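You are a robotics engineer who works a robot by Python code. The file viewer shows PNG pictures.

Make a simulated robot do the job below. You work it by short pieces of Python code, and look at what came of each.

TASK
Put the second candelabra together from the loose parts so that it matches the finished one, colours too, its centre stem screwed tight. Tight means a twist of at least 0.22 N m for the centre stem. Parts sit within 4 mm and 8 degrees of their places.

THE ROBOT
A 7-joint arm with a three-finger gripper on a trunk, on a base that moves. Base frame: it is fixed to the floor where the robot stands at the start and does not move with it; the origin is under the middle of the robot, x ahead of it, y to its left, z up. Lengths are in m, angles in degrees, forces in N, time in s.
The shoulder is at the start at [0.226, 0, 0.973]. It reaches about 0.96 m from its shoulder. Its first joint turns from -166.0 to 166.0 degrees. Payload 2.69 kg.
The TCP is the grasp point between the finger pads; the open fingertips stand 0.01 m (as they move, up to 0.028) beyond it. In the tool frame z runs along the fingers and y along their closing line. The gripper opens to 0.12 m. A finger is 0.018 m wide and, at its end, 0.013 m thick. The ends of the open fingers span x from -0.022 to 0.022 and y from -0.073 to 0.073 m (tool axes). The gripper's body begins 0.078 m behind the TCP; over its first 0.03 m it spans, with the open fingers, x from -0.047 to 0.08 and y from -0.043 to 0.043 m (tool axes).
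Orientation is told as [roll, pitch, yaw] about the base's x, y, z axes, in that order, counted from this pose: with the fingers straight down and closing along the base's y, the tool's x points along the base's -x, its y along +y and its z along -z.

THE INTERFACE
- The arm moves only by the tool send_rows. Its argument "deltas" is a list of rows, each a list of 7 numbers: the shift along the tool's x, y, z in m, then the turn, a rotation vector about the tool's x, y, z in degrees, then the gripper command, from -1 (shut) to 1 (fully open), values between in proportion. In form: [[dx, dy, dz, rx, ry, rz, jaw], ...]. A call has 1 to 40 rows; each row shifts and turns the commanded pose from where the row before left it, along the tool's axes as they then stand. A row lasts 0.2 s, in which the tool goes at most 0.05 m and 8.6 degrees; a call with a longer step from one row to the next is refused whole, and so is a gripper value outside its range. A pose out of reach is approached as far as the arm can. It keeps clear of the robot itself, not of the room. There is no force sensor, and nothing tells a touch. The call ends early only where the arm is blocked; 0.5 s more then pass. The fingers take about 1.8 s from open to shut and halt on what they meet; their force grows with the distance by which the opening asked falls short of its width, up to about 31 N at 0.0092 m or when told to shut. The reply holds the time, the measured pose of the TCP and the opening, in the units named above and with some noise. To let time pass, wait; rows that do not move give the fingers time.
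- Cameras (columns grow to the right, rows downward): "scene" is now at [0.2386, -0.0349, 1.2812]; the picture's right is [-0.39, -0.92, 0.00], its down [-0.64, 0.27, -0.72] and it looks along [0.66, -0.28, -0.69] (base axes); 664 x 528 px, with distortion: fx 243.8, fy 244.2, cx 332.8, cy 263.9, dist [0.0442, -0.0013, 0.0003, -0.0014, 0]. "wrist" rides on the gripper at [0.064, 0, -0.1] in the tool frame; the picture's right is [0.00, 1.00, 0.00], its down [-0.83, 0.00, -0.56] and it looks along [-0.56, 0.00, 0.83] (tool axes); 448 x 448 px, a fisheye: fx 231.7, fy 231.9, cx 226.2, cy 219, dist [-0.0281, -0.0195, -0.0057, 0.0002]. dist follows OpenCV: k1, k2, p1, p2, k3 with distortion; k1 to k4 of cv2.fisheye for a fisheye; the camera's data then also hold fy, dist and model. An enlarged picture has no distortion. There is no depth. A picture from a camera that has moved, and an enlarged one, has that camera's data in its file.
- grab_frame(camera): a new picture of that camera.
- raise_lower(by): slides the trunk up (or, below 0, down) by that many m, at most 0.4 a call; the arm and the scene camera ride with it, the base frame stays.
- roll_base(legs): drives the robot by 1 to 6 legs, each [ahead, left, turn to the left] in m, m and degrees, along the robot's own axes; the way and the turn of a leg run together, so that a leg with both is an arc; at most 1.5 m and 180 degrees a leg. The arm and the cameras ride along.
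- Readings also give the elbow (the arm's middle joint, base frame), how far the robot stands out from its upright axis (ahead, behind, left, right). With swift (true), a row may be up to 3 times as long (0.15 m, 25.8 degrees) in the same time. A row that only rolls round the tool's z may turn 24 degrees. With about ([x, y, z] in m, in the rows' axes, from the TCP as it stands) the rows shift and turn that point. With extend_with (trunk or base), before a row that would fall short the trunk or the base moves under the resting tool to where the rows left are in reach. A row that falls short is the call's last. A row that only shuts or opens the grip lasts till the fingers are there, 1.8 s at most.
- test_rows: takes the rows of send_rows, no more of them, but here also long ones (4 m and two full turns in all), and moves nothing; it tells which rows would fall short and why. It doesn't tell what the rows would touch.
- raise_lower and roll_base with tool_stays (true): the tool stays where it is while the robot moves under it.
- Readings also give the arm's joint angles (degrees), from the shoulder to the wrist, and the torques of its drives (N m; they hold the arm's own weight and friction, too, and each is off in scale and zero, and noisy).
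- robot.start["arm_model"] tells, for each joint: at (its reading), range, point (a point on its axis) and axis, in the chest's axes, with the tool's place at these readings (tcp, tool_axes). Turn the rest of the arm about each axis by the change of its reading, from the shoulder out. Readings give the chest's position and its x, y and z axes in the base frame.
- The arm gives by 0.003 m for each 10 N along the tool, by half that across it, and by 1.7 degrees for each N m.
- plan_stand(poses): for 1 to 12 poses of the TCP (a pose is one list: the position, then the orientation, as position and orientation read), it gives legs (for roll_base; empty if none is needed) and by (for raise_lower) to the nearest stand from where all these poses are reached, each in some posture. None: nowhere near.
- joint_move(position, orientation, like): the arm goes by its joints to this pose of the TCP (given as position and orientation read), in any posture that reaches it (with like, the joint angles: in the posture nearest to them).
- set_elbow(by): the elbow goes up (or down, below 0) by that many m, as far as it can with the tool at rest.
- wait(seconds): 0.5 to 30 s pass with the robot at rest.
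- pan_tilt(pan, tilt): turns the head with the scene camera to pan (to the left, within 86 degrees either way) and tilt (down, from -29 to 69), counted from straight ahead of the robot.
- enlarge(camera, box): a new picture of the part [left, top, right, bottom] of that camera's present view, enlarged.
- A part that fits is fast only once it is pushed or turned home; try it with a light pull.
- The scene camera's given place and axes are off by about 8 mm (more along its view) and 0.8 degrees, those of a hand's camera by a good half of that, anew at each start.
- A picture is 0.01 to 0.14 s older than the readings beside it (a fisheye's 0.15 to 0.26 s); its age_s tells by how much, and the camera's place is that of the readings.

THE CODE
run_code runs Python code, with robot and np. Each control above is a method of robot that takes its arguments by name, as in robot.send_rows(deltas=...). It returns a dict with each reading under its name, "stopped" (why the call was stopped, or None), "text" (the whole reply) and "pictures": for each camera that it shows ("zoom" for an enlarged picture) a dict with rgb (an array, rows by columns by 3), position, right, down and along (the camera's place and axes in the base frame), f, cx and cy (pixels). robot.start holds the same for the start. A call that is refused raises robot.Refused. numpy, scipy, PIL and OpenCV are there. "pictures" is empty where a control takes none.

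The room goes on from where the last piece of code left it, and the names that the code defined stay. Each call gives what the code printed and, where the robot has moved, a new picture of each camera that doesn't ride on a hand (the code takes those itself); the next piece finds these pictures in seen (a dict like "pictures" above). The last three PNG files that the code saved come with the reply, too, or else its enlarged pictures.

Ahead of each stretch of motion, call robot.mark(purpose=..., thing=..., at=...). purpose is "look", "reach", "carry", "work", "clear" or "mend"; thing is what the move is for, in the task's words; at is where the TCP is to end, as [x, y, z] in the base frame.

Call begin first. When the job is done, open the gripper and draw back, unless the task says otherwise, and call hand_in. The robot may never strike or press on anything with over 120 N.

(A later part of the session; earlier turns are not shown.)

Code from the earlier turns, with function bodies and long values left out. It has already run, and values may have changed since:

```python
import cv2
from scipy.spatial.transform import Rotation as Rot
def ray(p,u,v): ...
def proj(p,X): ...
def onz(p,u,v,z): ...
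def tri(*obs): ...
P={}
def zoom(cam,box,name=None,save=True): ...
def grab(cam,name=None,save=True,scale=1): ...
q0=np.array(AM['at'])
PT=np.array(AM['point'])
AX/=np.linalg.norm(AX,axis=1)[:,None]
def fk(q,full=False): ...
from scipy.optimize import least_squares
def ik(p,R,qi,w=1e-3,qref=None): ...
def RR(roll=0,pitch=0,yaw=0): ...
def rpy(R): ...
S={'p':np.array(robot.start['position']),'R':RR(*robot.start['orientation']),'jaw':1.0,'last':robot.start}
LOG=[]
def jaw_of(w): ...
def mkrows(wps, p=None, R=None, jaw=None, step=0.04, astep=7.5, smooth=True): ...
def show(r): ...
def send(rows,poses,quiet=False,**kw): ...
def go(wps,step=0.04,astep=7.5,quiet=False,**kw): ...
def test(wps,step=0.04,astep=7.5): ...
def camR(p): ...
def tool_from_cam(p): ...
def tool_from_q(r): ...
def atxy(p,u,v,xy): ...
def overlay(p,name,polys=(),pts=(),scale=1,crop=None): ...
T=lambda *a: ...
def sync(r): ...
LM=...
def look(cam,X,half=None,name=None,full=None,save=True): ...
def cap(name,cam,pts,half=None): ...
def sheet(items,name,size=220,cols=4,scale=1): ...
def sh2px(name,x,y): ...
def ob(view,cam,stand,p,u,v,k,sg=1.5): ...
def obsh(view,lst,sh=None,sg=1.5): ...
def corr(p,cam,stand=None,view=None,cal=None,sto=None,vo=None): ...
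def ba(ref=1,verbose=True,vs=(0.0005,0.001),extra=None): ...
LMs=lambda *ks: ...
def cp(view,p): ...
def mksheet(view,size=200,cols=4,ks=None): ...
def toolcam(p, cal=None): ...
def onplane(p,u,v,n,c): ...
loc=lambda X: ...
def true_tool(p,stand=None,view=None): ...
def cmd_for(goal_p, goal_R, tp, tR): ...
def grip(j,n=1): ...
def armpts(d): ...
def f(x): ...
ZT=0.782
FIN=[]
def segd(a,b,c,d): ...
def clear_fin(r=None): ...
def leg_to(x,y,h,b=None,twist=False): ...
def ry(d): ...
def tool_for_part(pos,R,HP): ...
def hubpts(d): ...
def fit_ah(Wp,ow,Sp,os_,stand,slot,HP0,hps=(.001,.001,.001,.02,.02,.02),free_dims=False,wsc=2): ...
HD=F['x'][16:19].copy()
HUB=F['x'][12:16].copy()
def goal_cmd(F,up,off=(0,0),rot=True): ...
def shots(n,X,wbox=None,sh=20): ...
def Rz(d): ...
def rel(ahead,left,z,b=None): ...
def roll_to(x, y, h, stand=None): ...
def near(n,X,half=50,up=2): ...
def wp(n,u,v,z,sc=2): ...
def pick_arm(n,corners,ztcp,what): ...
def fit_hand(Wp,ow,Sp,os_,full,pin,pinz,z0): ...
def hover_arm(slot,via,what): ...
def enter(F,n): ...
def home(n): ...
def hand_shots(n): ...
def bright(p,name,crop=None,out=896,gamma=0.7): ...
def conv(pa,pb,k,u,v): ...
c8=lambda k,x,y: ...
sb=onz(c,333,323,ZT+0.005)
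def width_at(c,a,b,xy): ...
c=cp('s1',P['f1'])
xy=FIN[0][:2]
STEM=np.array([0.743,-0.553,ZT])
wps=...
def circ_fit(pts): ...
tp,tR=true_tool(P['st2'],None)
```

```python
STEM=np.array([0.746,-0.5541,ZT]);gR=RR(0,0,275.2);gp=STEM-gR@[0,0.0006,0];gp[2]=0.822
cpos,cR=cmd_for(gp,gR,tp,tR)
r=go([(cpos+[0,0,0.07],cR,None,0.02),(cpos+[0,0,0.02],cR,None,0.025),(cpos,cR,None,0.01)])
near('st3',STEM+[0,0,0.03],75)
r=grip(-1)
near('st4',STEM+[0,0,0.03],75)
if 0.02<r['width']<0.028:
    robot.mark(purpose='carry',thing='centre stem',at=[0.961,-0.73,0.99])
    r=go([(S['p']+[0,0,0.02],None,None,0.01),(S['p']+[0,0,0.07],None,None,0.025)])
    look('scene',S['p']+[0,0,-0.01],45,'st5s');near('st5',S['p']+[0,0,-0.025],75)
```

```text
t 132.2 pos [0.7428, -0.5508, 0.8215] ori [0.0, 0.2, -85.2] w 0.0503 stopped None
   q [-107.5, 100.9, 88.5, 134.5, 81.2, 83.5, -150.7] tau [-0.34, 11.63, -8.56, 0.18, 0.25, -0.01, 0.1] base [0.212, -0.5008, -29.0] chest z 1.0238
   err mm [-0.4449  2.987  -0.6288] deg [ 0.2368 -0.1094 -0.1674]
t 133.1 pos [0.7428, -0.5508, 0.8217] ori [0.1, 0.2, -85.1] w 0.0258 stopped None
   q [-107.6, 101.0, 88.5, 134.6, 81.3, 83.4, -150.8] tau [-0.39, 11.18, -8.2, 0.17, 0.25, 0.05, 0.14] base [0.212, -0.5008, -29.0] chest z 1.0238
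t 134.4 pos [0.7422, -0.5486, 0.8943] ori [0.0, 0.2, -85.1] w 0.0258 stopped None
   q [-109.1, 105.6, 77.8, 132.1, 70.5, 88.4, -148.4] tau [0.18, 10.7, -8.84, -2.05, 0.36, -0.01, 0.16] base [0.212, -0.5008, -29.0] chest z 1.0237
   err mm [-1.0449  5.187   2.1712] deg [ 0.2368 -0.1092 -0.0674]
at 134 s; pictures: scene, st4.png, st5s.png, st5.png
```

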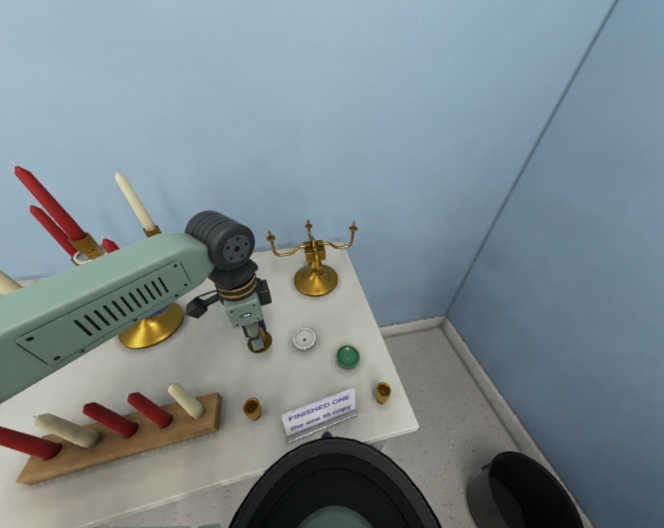

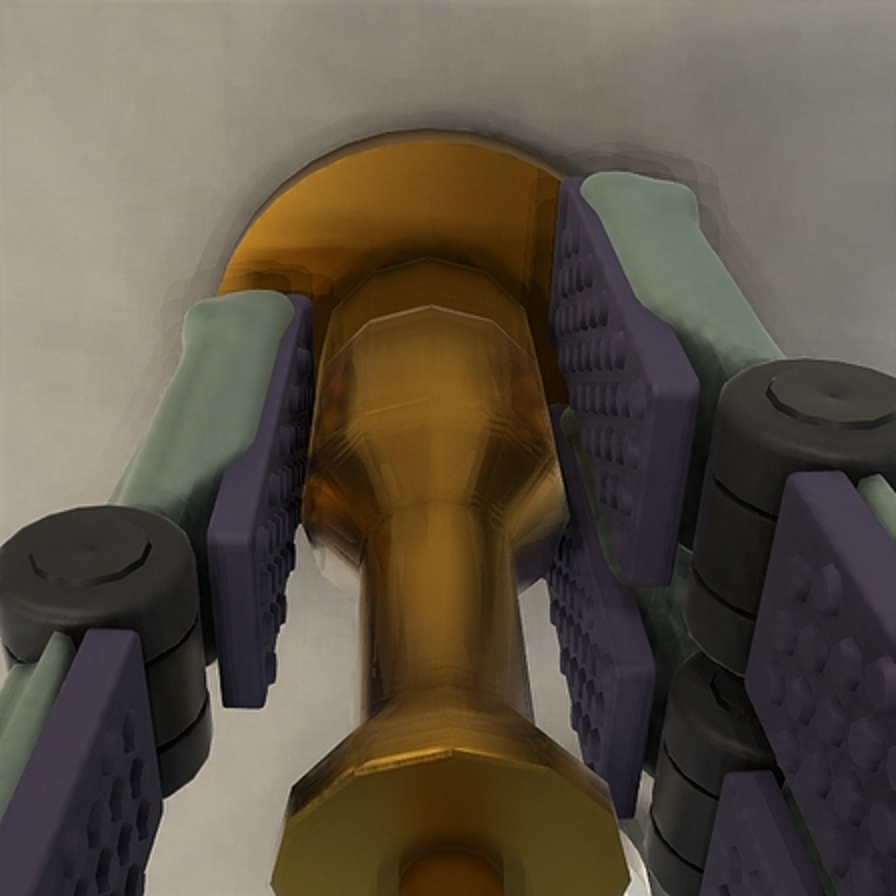

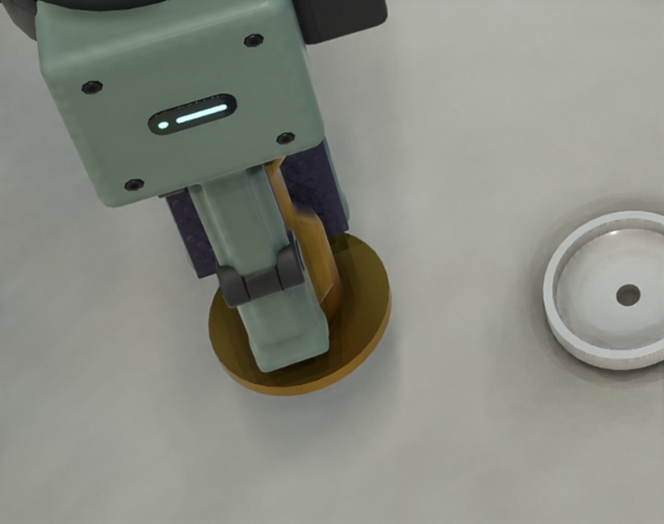

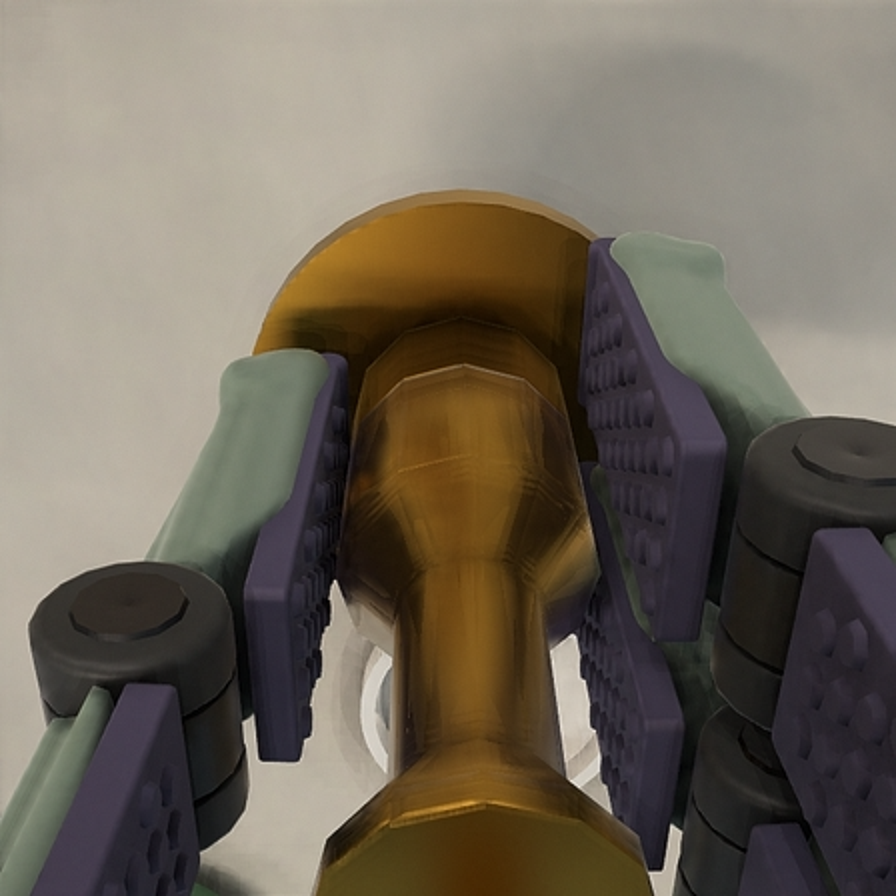

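```python
def ring(C,ax,r,n=72,a0=0,a1=360,ref=(1,0,0)):
    ax=np.array(ax,float);ax/=np.linalg.norm(ax);u=np.array(ref,float)-ax*(ax@ref);u/=np.linalg.norm(u);v=np.cross(ax,u)
    a=np.radians(np.linspace(a0,a1,n));return np.array(C)+r*(np.cos(a)[:,None]*u+np.sin(a)[:,None]*v)
def ringres(p,C,ax,r,uv,sc=2):
    # signed distance (m) of the pixel rays' hits on the ring's plane from the ring, scaled to about pixels
    out=[]
    for u,v in uv:
        o,d=ray(p,(u+.5)/sc-.5,(v+.5)/sc-.5);t=((C-o)@ax)/(d@ax);X=o+t*d;e=X-C;n=np.linalg.norm(e)
        q=C+e/n*r;a,b=proj(p,[X,q]);tg=proj(p,q+np.cross(ax,e/n)*1e-4)[0]-b;tg/=np.linalg.norm(tg)
        out.append(abs((a-b)[0]*tg[1]-(a-b)[1]*tg[0])*np.sign(n-r))
    return out
def silres(p,C,ax,r,uv,sc=2):
    # distance of the pixel rays from a cylinder's axis minus its radius, in about pixels
    out=[]
    for u,v in uv:
        o,d=ray(p,(u+.5)/sc-.5,(v+.5)/sc-.5);n=np.cross(d,ax);n/=np.linalg.norm(n)
        out.append((abs((C-o)@n)-r)*p['f']/np.linalg.norm(C-o))
    return out
z=zoom('wrist',[165,215,295,345],'st6',save=False);bright(z,'st6')
z=zoom('wrist',[175,125,285,235],'st7',save=False);bright(z,'st7')
```

```text
at 134 s; pictures: st6.png, st7.png
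```

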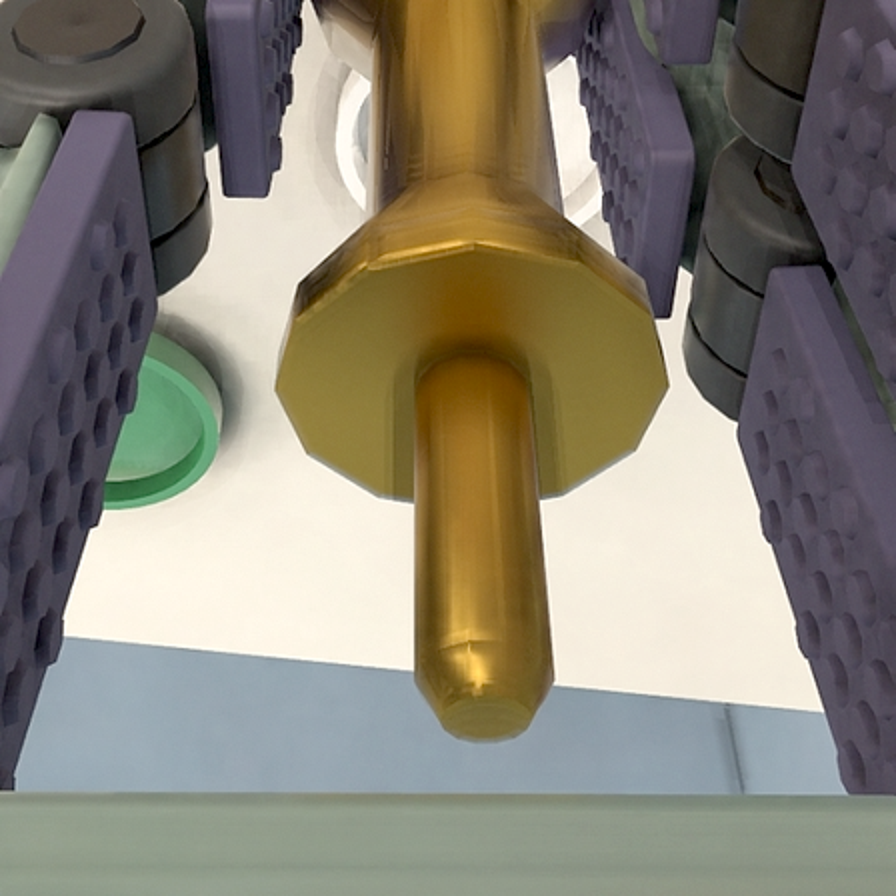

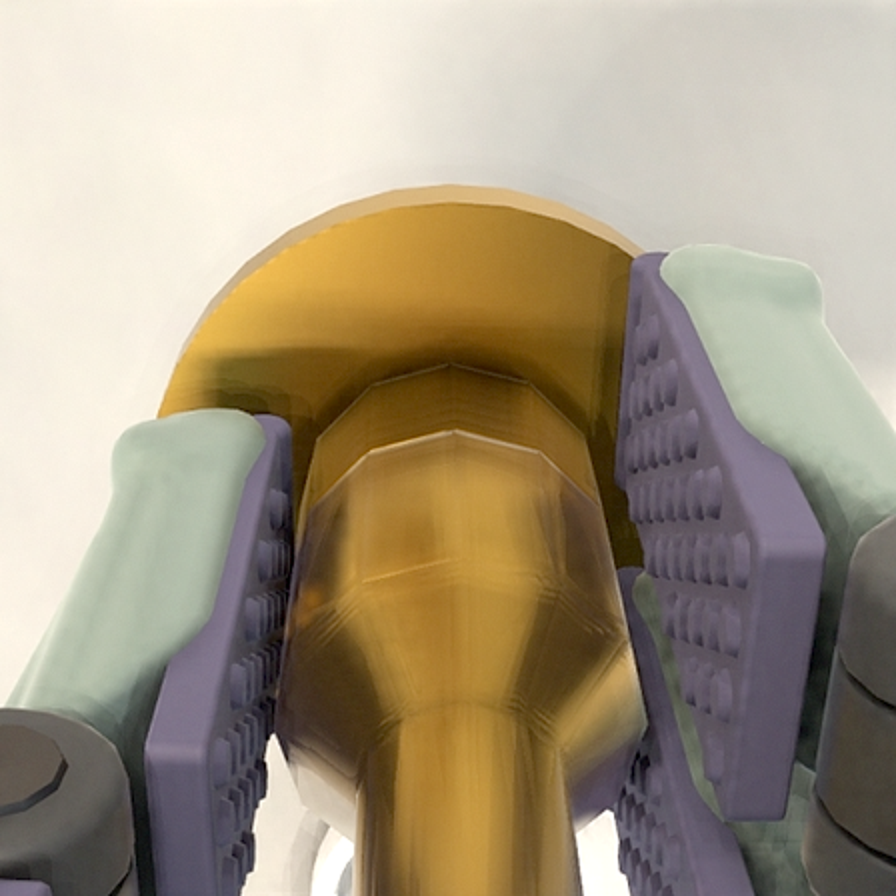

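```python
t6,t7=toolcam(P['st6']),toolcam(P['st7'])
fl=[(450,204),(510,207),(570,225),(620,252),(380,211),(310,237),(250,275),(200,328),(170,380)]
bb=[(449,365),(527,381),(584,434),(371,384),(317,439)]
co=[(474,246),(577,263),(650,314),(668,388),(635,453),(560,496),(381,498),(306,457),(276,388),(296,314),(369,264)]
def f(x):
    C=x[:3];ax=np.array([x[3],x[4],-1]);ax/=np.linalg.norm(ax)
    res=ringres(t7,C+ax*.005,ax,x[5],fl)+ringres(t7,C+ax*.005,ax,x[6],bb)+ringres(t6,C+ax*x[8],ax,x[7],co)
    res+=list(proj(t6,C+ax*x[9])[0]-[243,358.5])
    res+=[(x[5]-.0256)/2e-4,(x[6]-.0126)/2e-4,(x[7]-.0116)/2e-4,(x[8]-.086)/5e-4,(x[9]-.1058)/5e-4,(x[2]-.0395)/1e-3]
    return np.array(res)
s=least_squares(f,[0,0,.0395,0,0,.0256,.0126,.0116,.086,.1058],x_scale=1e-3);sd=np.sqrt(np.diag(np.linalg.inv(s.jac.T@s.jac)))
print(s.x[:3]*1e3,np.degrees(s.x[3:5]),s.x[5:]*1e3);print(sd[:3]*1e3,np.degrees(sd[3:5]));print(s.fun.round(1))
SC=s.x[:3].copy();SAX=np.array([s.x[3],s.x[4],-1]);SAX/=np.linalg.norm(SAX)
for n in('st3','st4','st5'): a,b=true_tool(P[n],None);print(n,a,rpy(b),b.T@(STEM-a)*1e3)
```

```text
[-2.7786  0.5624 40.8158] [0.6143 0.1259] [ 25.6068  12.7436  11.6908  85.4886 105.5749]
[0.2314 0.0872 0.5269] [0.3454 0.0662]
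[-0.5  0.5 -0.  -0.8  0.1 -0.3  0.2  0.4  0.6 -1.2  0.4  1.3  0.1 -0.  -1.7 -0.5  1.1  0.1  0.5 -1.1 -1.1  0.9 -0.5  1.7  0.1 -0.4  0.1  0.   0.7
  0.5 -1.  -0.5  1.3]
st3 [ 0.744  -0.5519  0.8214] [ -0.0131  -0.0025 -84.8153] [-2.3291  1.8447 39.4025]
st4 [ 0.7439 -0.552   0.8215] [  0.0742   0.0062 -84.7944] [-2.2695  1.8163 39.4953]
st5 [ 0.7437 -0.5492  0.8913] [  0.0173   0.0311 -84.7157] [ -5.1771   1.7842 109.2631]
at 134 s; pictures: none, as the robot has not moved
```

```python
def rot_between(a,b):
    v=np.cross(a,b);s=np.linalg.norm(v);return np.eye(3) if s<1e-9 else Rot.from_rotvec(v/s*np.arctan2(s,a@b)).as_matrix()
def tool_for_axis(pos,yaw,C,ax,up=np.array([0,0,1.])):
    R=RR(0,0,yaw);R=rot_between(R@ax,up)@R;return np.array(pos)-R@C,R
HUB=np.array([0.9613,-0.7303,0.9152,np.radians(-5.0)])
gp,gR=tool_for_axis(HUB[:3]+[0,0,0.030],282,SC,SAX);tp,tR=true_tool(P['st5'],None);c,cR=cmd_for(gp,gR,tp,tR)
wps=[([0.76,-0.57,0.96],None),([0.84,-0.635,1.025],RR(0,0,279)),(c+[-0.02,0.015,0.045],cR),(c+[0,0,0.025],cR,None,0.02),(c,cR,None,0.01)]
if 'every' in test(wps)['text']:
    r=go(wps);print(clear_fin())
    z=zoom('wrist',[165,95,295,225],'st8',save=False);bright(z,'st8');look('scene',HUB[:3]+[0,0,0.022],22,'st8s')
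```

```text
15 every row is in reach
t 137.8 pos [0.9617, -0.7309, 0.9893] ori [0.1, 0.5, -78.3] w 0.0258 stopped None
   q [-59.1, 111.3, 84.9, 79.0, 70.2, 99.2, -153.2] tau [0.31, 18.72, -9.89, -1.91, 0.23, 0.15, 0.19] base [0.212, -0.5008, -29.0] chest z 1.0241
   err mm [1.9989 1.8616 2.3946] deg [-0.031  -0.1328  0.0155]
([np.float64(0.194), np.float64(0.194), np.float64(0.365)], array([ 0.716, -0.477,  1.158]))
at 138 s; pictures: scene, st8.png, st8s.png
```

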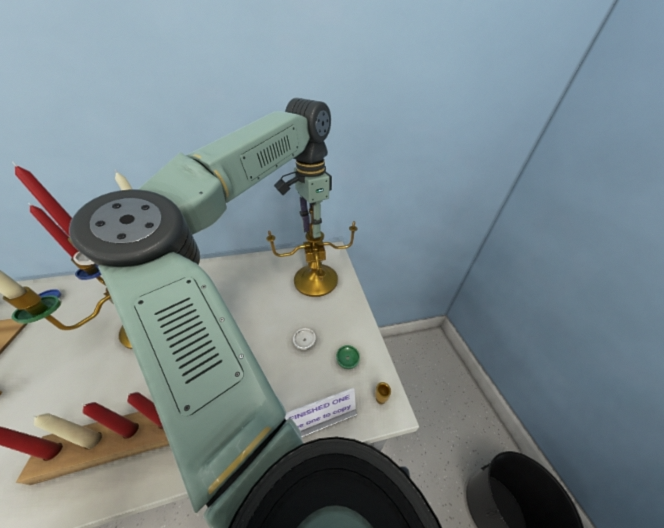

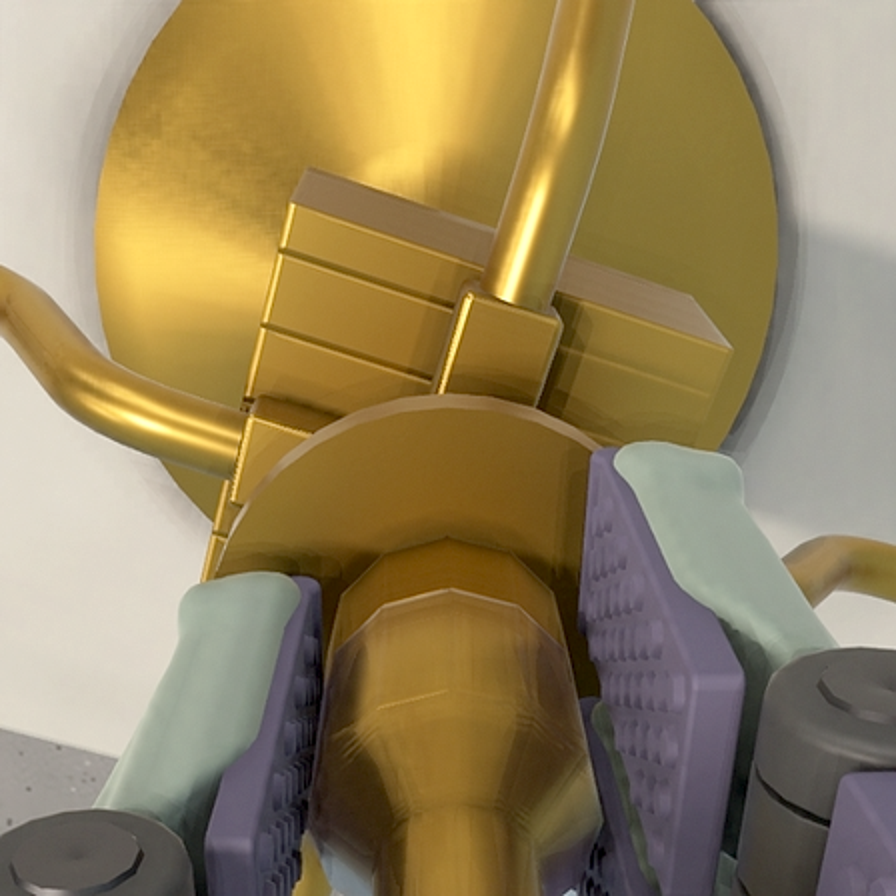

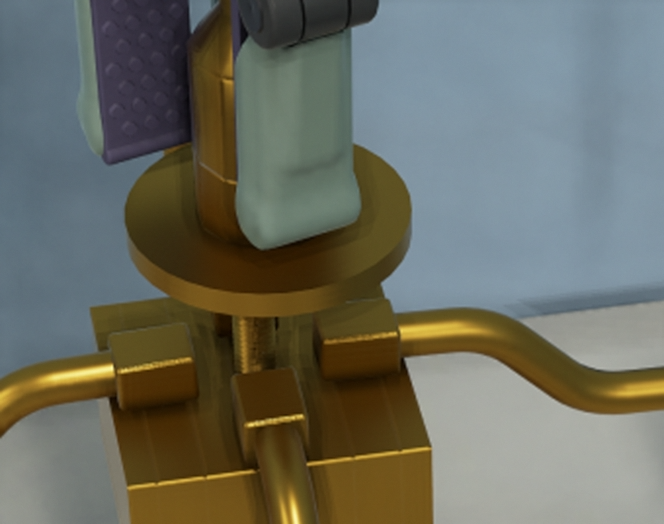

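```python
def fit_stem(Wp,ow,wfl,Sp,os_,sfl,sfb,sstud):
    W=corr(Wp,'wrist',None);tp,tR=true_tool(Wp,None);Sc=corr(Sp,'scene',None);a=HD[0]/2
    hp={'Hnl':[-a,a,0],'Hfl':[a,a,0],'Hnr':[-a,-a,0],'Hfr':[a,-a,0],'n1':[-a,HD[1]+HD[2]/2,0],'n2':[-a,HD[1]-HD[2]/2,0]}
    def un(x):
        Rh=Rot.from_rotvec([0,0,x[3]]).as_matrix();ax=np.array([x[7],x[8],-1]);ax=tR@ax/np.linalg.norm(ax)
        return x[:3],Rh,tp+tR@x[4:7],ax
    def f(x):
        H,Rh,C,ax=un(x);res=[];o=x[9:12]
        for k,u,v in ow: res+=list((proj(W,H+Rh@hp[k])[0]-[u/2-.25,v/2-.25])/.7)
        res+=list(np.array(ringres(W,C+ax*x[12],ax,x[13],wfl))/.7)
        for k,u,v in os_: res+=list((proj(Sc,H+Rh@hp[k]+o)[0]-[u,v])/1.2)
        res+=list(np.array(ringres(Sc,C+ax*x[12]+o,ax,x[13],sfl,1)+ringres(Sc,C+o,ax,x[13],sfb,1)+silres(Sc,H+o,np.array([0,0,1.]),x[14],sstud,1))/1.2)
        res+=list((x[4:7]-SC)/[3e-4,1e-4,5e-4])+[(x[7]-SAX[0])/.004,(x[8]-SAX[1])/.002,(x[3]-HUB[3])/.005,(x[12]-.005)/3e-4,(x[13]-.0256)/1e-4,(x[14]-.0037)/1e-3]+list(o/.003)+list((x[:3]-HUB[:3])/.003)
        return np.array(res)
    s=least_squares(f,np.r_[HUB,SC,SAX[:2],0,0,0,.005,.0256,.0037],x_scale=1e-3);x=s.x;H,Rh,C,ax=un(x)
    J=np.linalg.inv(s.jac.T@s.jac);G=np.zeros((3,15));G[:,:3]=-np.eye(3);G[:,4:7]=tR
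    print(s.fun.round(1));print('hub',H,np.degrees(x[3]),'SC',x[4:7]*1e3,'off',x[9:12]*1e3,x[12:]*1e3)
    print('stem bottom - hub top mm',(C-H)*1e3,'sd',np.sqrt(np.diag(G@J@G.T))*1e3,'tilt deg',np.degrees(ax[:2]))
    return dict(H=H,C=C,ax=ax,tp=tp,tR=tR,x=x)
FS=fit_stem(P['st8'],[('Hnl',292,203),('Hfl',733,349),('n1',279,251),('n2',263,326)],[(450,404),(520,412),(570,434),(400,409),(340,431),(290,465),(250,507),(222,560)],
 P['st8s'],[('Hfl',89,307),('Hnl',128,486),('Hnr',431,446)],[(124,215),(411,207),(135,246),(175,276),(270,294),(340,282),(395,243),(140,178),(380,160)],[(270,316),(200,308),(340,304),(150,283),(395,265)],[(233,340),(275,340)])
overlay(corr(P['st8s'],'scene',None),'a',[ring(FS['C']+FS['x'][9:12],FS['ax'],.0256),ring(FS['C']+FS['x'][9:12]+FS['ax']*FS['x'][12],FS['ax'],.0256),ring(FS['H']+FS['x'][9:12]+[0,0,.024],[0,0,1],.0037)],scale=2,crop=(60,120,480,500))
```

```text
[-0.8 -0.1  0.9 -0.   0.4  0.8 -0.5  0.2  0.3  1.3  0.1  0.4 -0.8 -1.6 -0.6  0.   0.3 -0.5 -0.3  0.4 -0.7  0.8  0.8  1.4  0.  -0.7  0.2  1.4 -0.7
  0.6 -0.6 -0.2  0.   0.8  0.3 -1.2 -0.   0.1  0.7  1.5  1.1 -0.2  0.   0.2 -0.4  0.2  0.2 -0.2  0.3  0.5  0.3  0.1 -0.5]
hub [ 0.9623 -0.73    0.9138] -4.9299937668392575 SC [-2.5598  0.7163 41.3443] off [-0.73    1.0323  1.4851] [ 4.8664 25.6188  3.8721]
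stem bottom - hub top mm [ 0.2646 -3.8776 31.6479] sd [0.1221 0.1042 0.2289] tilt deg [0.0943 0.1341]
at 138 s; pictures: a.png
```

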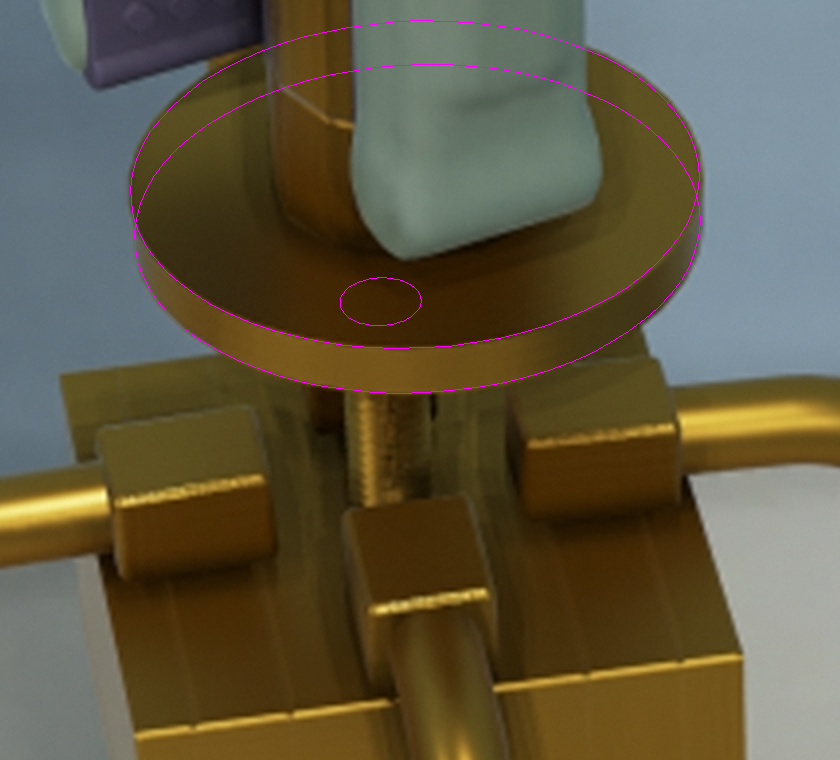

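```python
SC=FS['x'][4:7].copy();d=FS['H']-FS['C'];p0=S['p'].copy();t0=np.array(S['last']['joint torques'])
robot.mark(purpose='carry',thing='centre stem',at=list(map(float,p0+d+[0,0,0.0205])))
r=go([(p0+d+[0,0,0.028],None,None,0.003),(p0+d+[0,0,0.0205],None,None,0.0025)]);print(np.array(r['joint torques'])-t0)
SBOX=[297,228,341,263]
def stem_shots(n):
    z=zoom('wrist',[165,95,295,225],n,save=False);bright(z,n);zoom('scene',SBOX,n+'s')
stem_shots('st9')
```

```text
t 139.1 pos [0.9606, -0.7268, 0.975] ori [0.0, 0.5, -78.3] w 0.0258 stopped None
   q [-60.0, 110.4, 85.5, 80.3, 70.8, 98.1, -153.3] tau [-0.47, 18.26, -10.32, -1.35, 0.31, -0.01, 0.17] base [0.212, -0.5008, -29.0] chest z 1.024
   err mm [ 1.1635  2.0839 -0.7575] deg [-0.0512 -0.0349  0.0164]
[-0.78 -0.46 -0.43  0.56  0.08 -0.16 -0.02]
at 139 s; pictures: scene, st9.png, st9s.png
```

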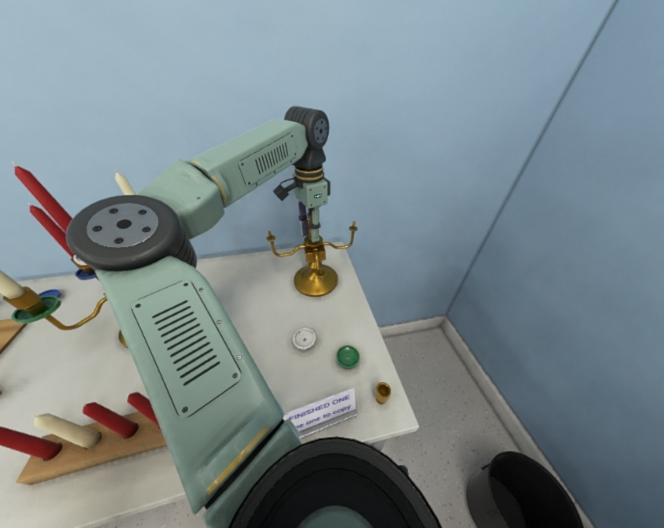

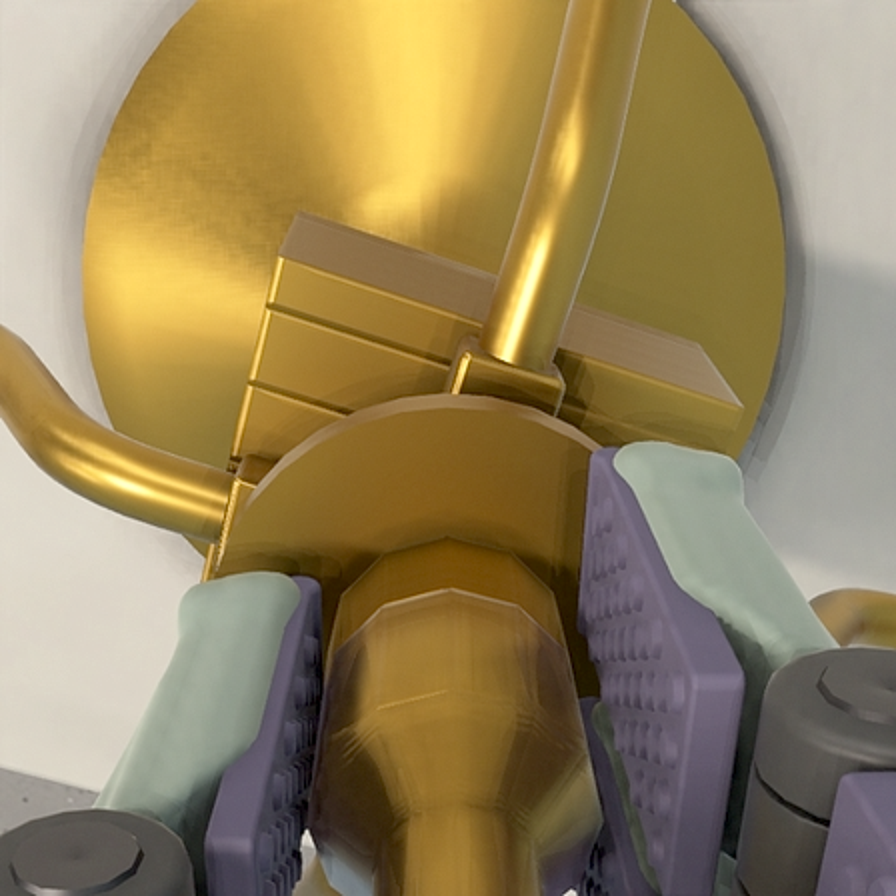

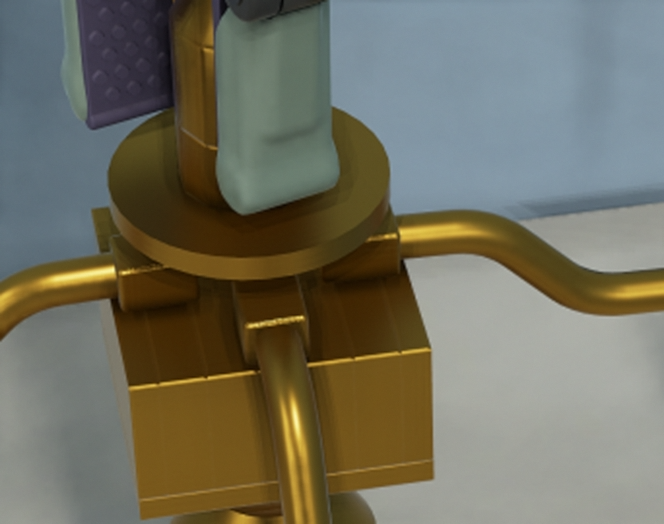

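```python
wfl=[(450,404),(520,412),(570,434),(400,409),(340,431),(290,465),(250,507),(222,560)]
FS=fit_stem(P['st9'],[('Hnl',279,257),('Hfl',745,407),('n1',267,305),('n2',250,382)],wfl,
 P['st9s'],[('Hfl',91,209),('Hnl',130,387),('Hnr',430,348)],[(108,178),(390,172),(118,210),(160,240),(250,257),(320,246),(374,208),(125,140),(360,123)],[(250,279),(185,271),(320,267),(135,247),(375,229)],[])
```

```text
[-0.2 -0.4  0.4  0.8 -0.1  1.6 -0.7  1.3 -0.3  0.5 -0.8 -0.1 -1.  -1.5 -0.3  0.6 -1.   0.2 -1.9  1.  -1.4  0.9  1.7  0.6  1.7 -0.4 -0.   1.6 -0.5
  1.  -0.8 -0.2 -0.2  0.5  0.8 -0.8  0.3  1.   0.5 -0.5 -0.1  0.2 -0.1 -0.1  0.  -0.4  0.2  0.3  0.5  0.3 -0.3]
hub [ 0.9627 -0.7293  0.9142] -4.943679153661348 SC [-2.4742  0.8159 41.5887] off [-1.0537  0.5927  1.0231] [ 4.9678 25.5923  3.7   ]
stem bottom - hub top mm [ 0.1966 -0.1402 19.0545] sd [0.1194 0.1109 0.224 ] tilt deg [ 0.1035 -0.0505]
at 139 s; pictures: none, as the robot has not moved
```

```python
def flange_y(p):
    # lower edge of the flange in the fixed scene crop, by matching against the picture st9s
    a=cv2.cvtColor(P['st9s']['rgb'],cv2.COLOR_RGB2GRAY).astype(np.float32);b=cv2.cvtColor(p['rgb'],cv2.COLOR_RGB2GRAY).astype(np.float32)
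    out=[]
    for (x0,y0,x1,y1) in [(345,125,400,200),(400,325,445,490)]:
        m=cv2.matchTemplate(b[max(y0-20,0):y1+70,x0-20:x1+20],a[y0:y1,x0:x1],cv2.TM_CCOEFF_NORMED);_,v,_,l=cv2.minMaxLoc(m);out.append((l[0]-20,l[1]-20,round(v,2)))
    return out
robot.mark(purpose='work',thing='centre stem: screw it on',at=list(map(float,S['p']+[0,0,-0.009])))
t0=np.array(S['last']['joint torques'])
r=go([(S['p']+[0,0,-0.0035],None,None,0.002)]);print(np.array(r['joint torques'])-t0)
stem_shots('st10');print(flange_y(P['st10s']))
```

```text
t 139.8 pos [0.961, -0.7272, 0.9725] ori [-0.1, 0.6, -78.4] w 0.0258 stopped None
   q [-60.0, 110.2, 85.7, 80.6, 70.9, 97.8, -153.3] tau [-0.57, 18.55, -10.55, -2.44, 0.68, -0.04, 0.15] base [0.212, -0.5009, -29.0] chest z 1.024
   err mm [1.5635 1.6839 0.2425] deg [ 0.0265  0.0833 -0.0826]
[-0.1   0.29 -0.23 -1.09  0.37 -0.03 -0.02]
[(2, 16, 0.99), (-1, 0, 1.0)]
at 140 s; pictures: scene, st10.png, st10s.png
```

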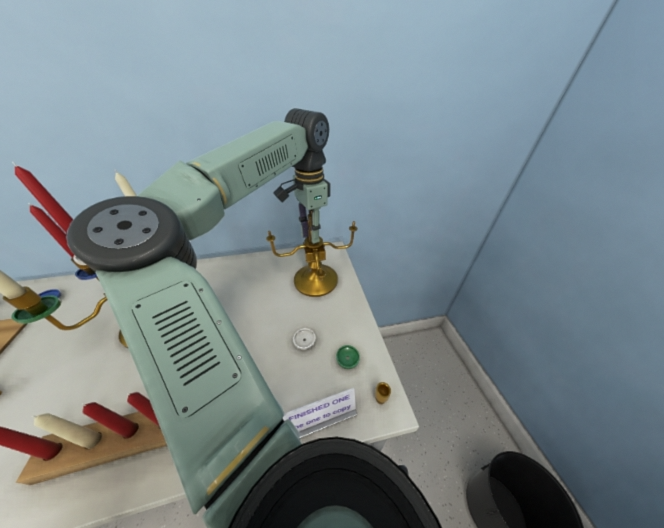

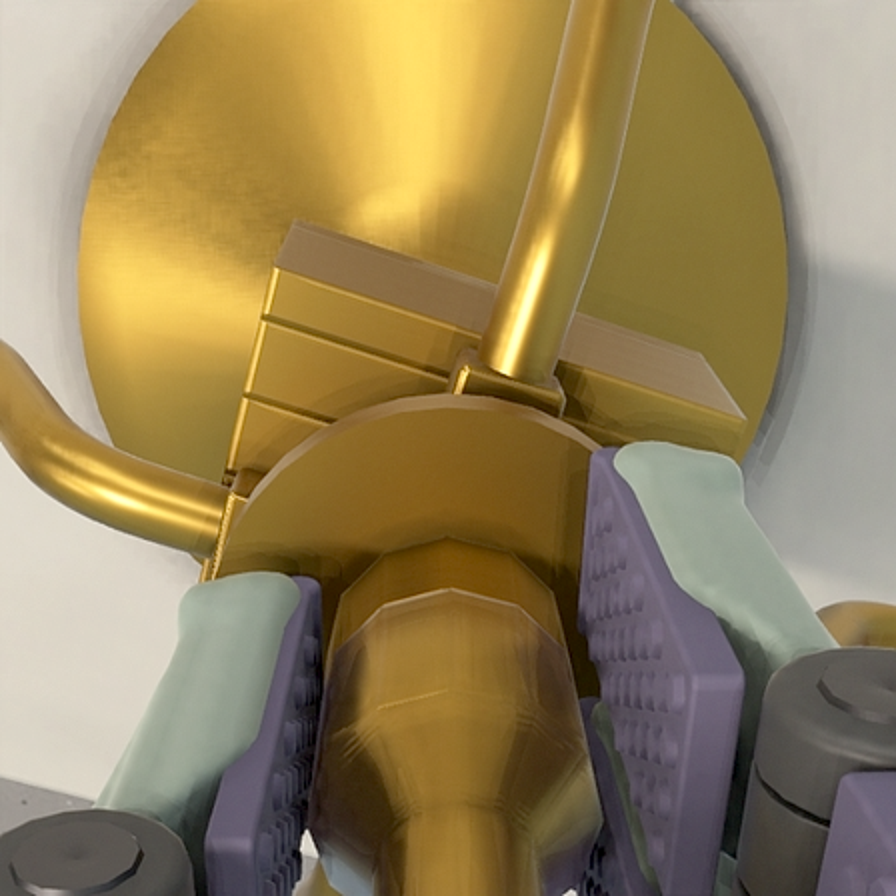

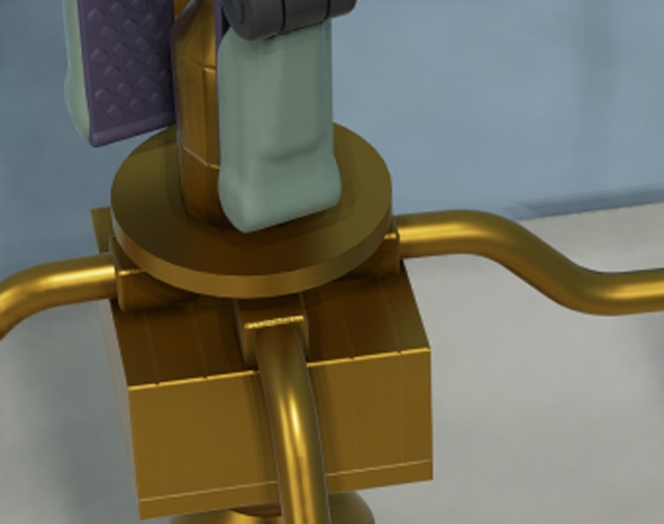

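```python
t0=np.array(S['last']['joint torques'])
r=go([(S['p']+[0,0,-0.002],None,None,0.002)]);print(np.array(r['joint torques'])-t0)
stem_shots('st11');print(flange_y(P['st11s']))
def wrench(r,tau0):
    q=np.array(r['joint angles']);tcp,Rt,pts,axs=fk(q,True);C=np.array(r['chest axes']).T
    J=np.vstack([np.cross(axs,tcp-pts).T,axs.T]);dt=np.array(r['joint torques'])-tau0
    w=np.array([.35,.4,.3,.3,.1,.1,.04])
    F=np.linalg.lstsq(J[:3].T/w[:,None],dt/w,rcond=None)[0];return C@F
print('force by the hand, N',wrench(r,np.array([-0.47,18.26,-10.32,-1.35,0.31,-0.01,0.17])))
```

```text
t 140.3 pos [0.9609, -0.7272, 0.9725] ori [-0.1, 0.6, -78.4] w 0.0258 stopped None
   q [-60.0, 110.2, 85.7, 80.6, 70.9, 97.8, -153.4] tau [-0.22, 16.38, -8.37, -1.4, 0.45, 0.01, 0.17] base [0.212, -0.5008, -29.0] chest z 1.0242
   err mm [1.4635 1.6839 2.2425] deg [ 0.0265  0.0833 -0.0826]
[ 0.35 -2.17  2.18  1.04 -0.23  0.05  0.02]
[(3, 17, 0.99), (0, 1, 1.0)]
force by the hand, N [ 0.5387  0.3125 -4.7489]
at 140 s; pictures: scene, st11.png, st11s.png
```

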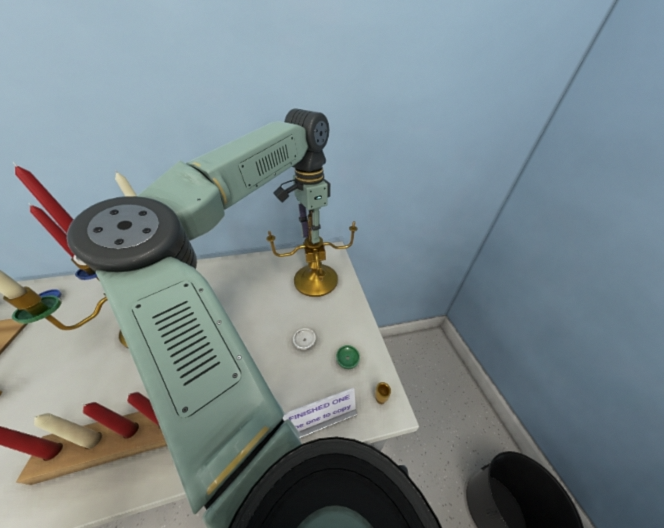

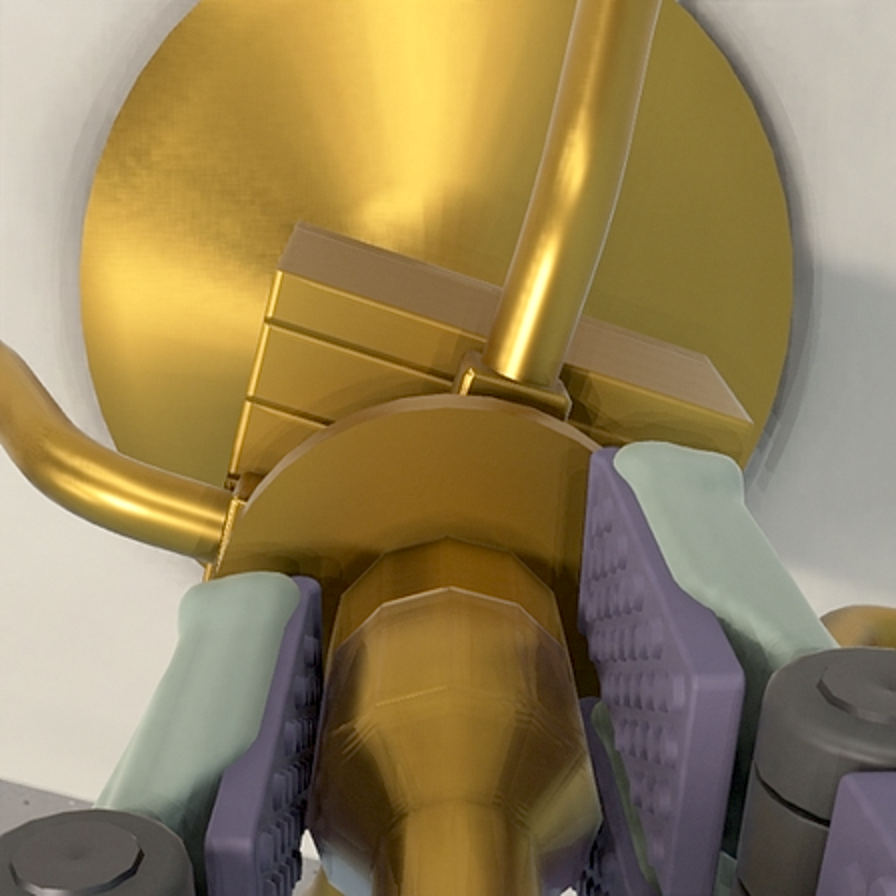

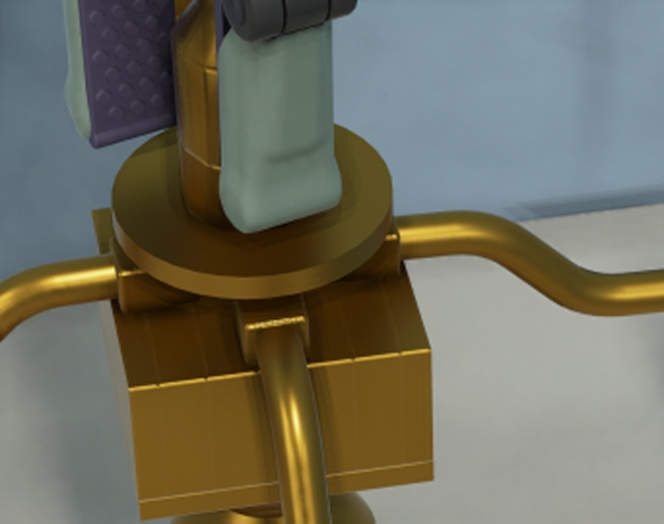

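```python
def turn(deg,feed,astep=8.0,C=None,quiet=False):
    C=SC if C is None else C
    A=S['p']+S['R']@C;n=int(np.ceil(abs(deg)/astep));wps=[]
    for i in range(1,n+1):
        M=Rz(-deg*i/n);wps.append((A+M@(S['p']-A)+[0,0,-feed*i/n],M@S['R']))
    return go(wps,astep=8.5,quiet=quiet)
TAU0=np.array([-0.3,18.3,-10.3,-1.35,0.3,0.05,0.16])
def rep(n):
    stem_shots(n);print(flange_y(P[n+'s']),'force',wrench(S['last'],TAU0),'tau7',S['last']['joint torques'][6],'q7',S['last']['joint angles'][6])
r=turn(96,0.0005);rep('st12')
```

```text
t 143.1 pos [0.9644, -0.7288, 0.9712] ori [0.1, 1.0, -174.3] w 0.0258 stopped None
   q [-59.6, 105.0, 79.7, 81.2, 77.3, 101.6, -59.0] tau [-2.22, 16.09, -7.72, 0.54, -0.13, 1.77, 0.21] base [0.2121, -0.5009, -29.0] chest z 1.024
   err mm [1.7641 1.1459 1.4425] deg [-0.0792 -0.4529  0.0149]
[(9, 52, 0.76), (-1, 0, 1.0)] force [-6.1628  4.514  -5.0661] tau7 0.21 q7 -59.0
at 143 s; pictures: scene, st12.png, st12s.png
```

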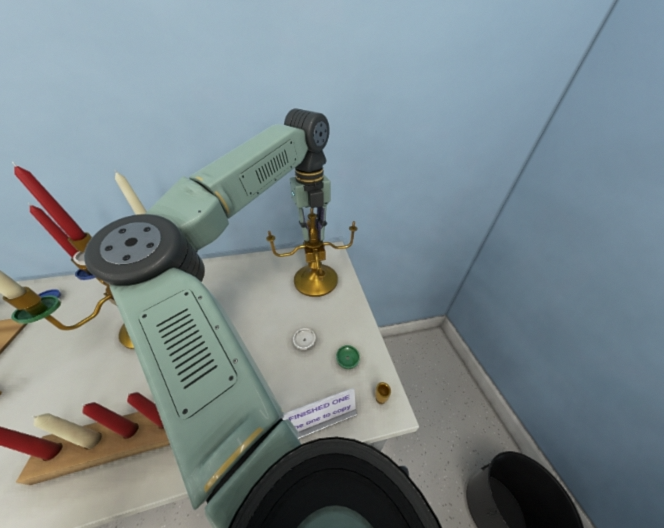

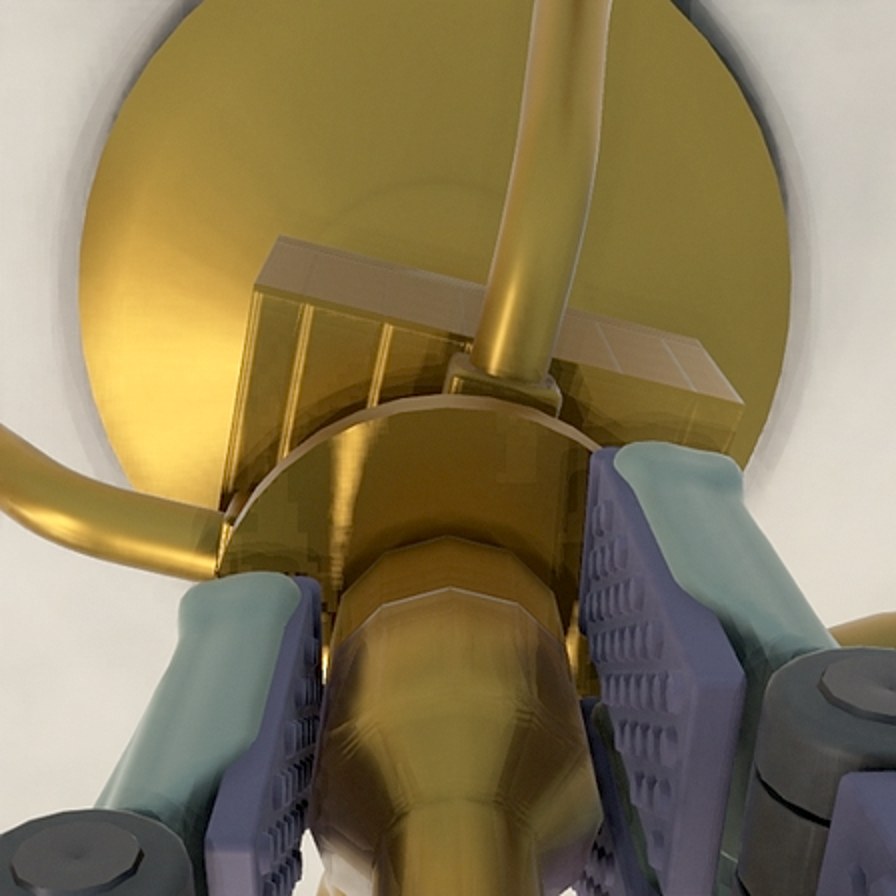

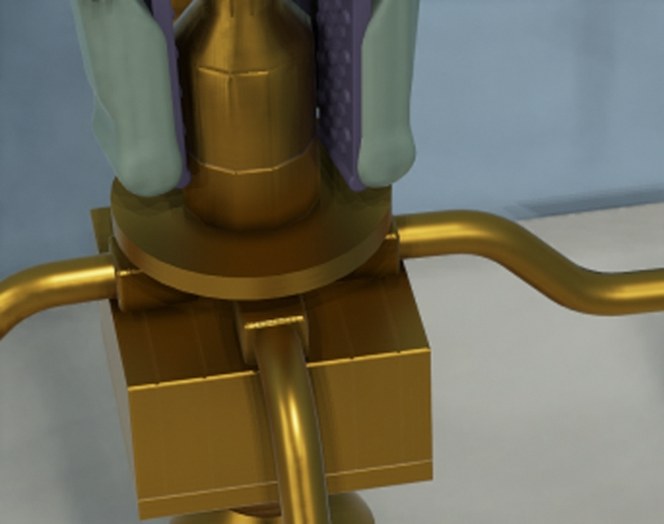

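```python
def greg(q):
    # gravity torque regressor: for each link, mass and first moments
    R=np.eye(3);t=np.zeros(3);Rs=[];pts=[];axs=[]
    for i in range(7):
        pts.append(R@PT[i]+t);axs.append(R@AX[i]);Ri=Rot.from_rotvec(AX[i]*np.radians(q[i]-q0[i])).as_matrix();t=R@(PT[i]-Ri@PT[i])+t;R=R@Ri;Rs.append(R)
    Y=np.zeros((7,28));g=np.array([0,0,9.81])
    for k in range(7):
        for j in range(k+1):
            Y[j,4*k]=axs[j]@np.cross(pts[k]-pts[j],g)
            for m in range(3): Y[j,4*k+1+m]=axs[j]@np.cross(Rs[k][:,m],g)*0.1
    return Y
def fit_grav(L):
    Y=np.array([greg(np.array(l['joint angles'])) for l in L]);T=np.array([l['joint torques'] for l in L]);w=np.array([.35,.45,.3,.35,.1,.1,.04])
    def f(x):
        pr=(Y@x[:28])*(1+x[28:35])+x[35:42]
        return np.r_[((pr-T)/w).ravel(),x[:28]/3,x[28:35]/.06,x[35:42]/.4]
    s=least_squares(f,np.zeros(42),loss='cauchy',f_scale=1.5,x_scale=1);s=least_squares(f,least_squares(f,np.zeros(42)).x,loss='cauchy',f_scale=1.5)
    rr=(Y@s.x[:28])*(1+s.x[28:35])+s.x[35:42]-T;print(len(L),'mad',(np.median(abs(rr),0)*1.48).round(2),'scale',s.x[28:35].round(2),'zero',s.x[35:].round(2));return s.x
GX=fit_grav([l for l in LOG if l['t']<139.5])
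def tau_free(r): return (greg(np.array(r['joint angles']))@GX[:28])*(1+GX[28:35])+GX[35:42]
def force(r=None): r=r or S['last'];return wrench(r,tau_free(r))
for l in LOG[-8:]: print(l['t'],force(l),(np.array(l['joint torques'])-tau_free(l)).round(2))
```

```text
64 mad [0.36 0.4  0.34 0.3  0.08 0.09 0.04] scale [-0.   -0.02  0.02  0.01 -0.    0.   -0.  ] zero [-0.24  0.    0.07  1.43  0.01 -0.02  0.16]
132.2 [-0.1328 -0.1213  0.3216] [-0.1   0.38 -0.03  0.21 -0.03 -0.04 -0.06]
133.1 [-0.2355  0.0272 -0.8775] [-0.15 -0.06  0.32  0.21 -0.04  0.02 -0.02]
134.4 [ 0.4957 -0.1077  1.4496] [ 0.42 -0.16 -0.53 -0.5   0.08 -0.04  0.  ]
137.8 [-0.3726 -0.0016  1.7878] [ 0.55  0.91 -0.4  -0.47 -0.06  0.11  0.03]
139.1 [ 0.1334 -0.0793  1.4968] [-0.23  0.48 -0.72  0.02  0.02 -0.05  0.01]
139.8 [1.629  0.5917 2.567 ] [-0.33  0.78 -0.92 -1.08  0.39 -0.08 -0.01]
140.3 [ 0.6826  0.2416 -3.2793] [ 0.02 -1.39  1.26 -0.04  0.16 -0.03  0.01]
143.1 [-5.8317  4.8369 -3.6873] [-1.98 -1.88  2.09  0.95 -0.39  1.76  0.05]
at 143 s; pictures: none, as the robot has not moved
```

```python
def turn(deg,feed,astep=8.0,relief=0.8,quiet=True):
    Fh=force();lat=-np.array([Fh[0],Fh[1],0])*0.00015*relief
    if np.linalg.norm(Fh[:2])<1.5: lat*=0
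    A=S['p']+S['R']@SC;n=int(np.ceil(abs(deg)/astep));wps=[]
    for i in range(1,n+1):
        M=Rz(-deg*i/n);wps.append((A+M@(S['p']-A)+[0,0,-feed*i/n]+lat*min(1,i/2),M@S['R']))
    r=go(wps,astep=8.5,quiet=quiet)
    print('t',r['t'],'q7',r['joint angles'][6],'yaw',r['orientation'][2],'z',r['position'][2],'force',force().round(1),'twist',round(r['joint torques'][6]-0.16,2));return r
SC=np.array([-0.0029,0.0007,0.0415])
r=turn(104,0.0004);zoom('scene',SBOX,'a')
if np.linalg.norm(force()[:2])<12 and r['joint torques'][6]<0.33: r=turn(112,0.0005)
stem_shots('st13')
```

```text
t 146.0 q7 44.8 yaw 81.7 z 0.9721 force [ 4.6  0.8 -0.6] twist 0.06
t 149.1 q7 156.7 yaw -30.5 z 0.9714 force [-3.   1.1 -0.5] twist 0.0
at 149 s; pictures: scene, a.png, st13.png, st13s.png
```

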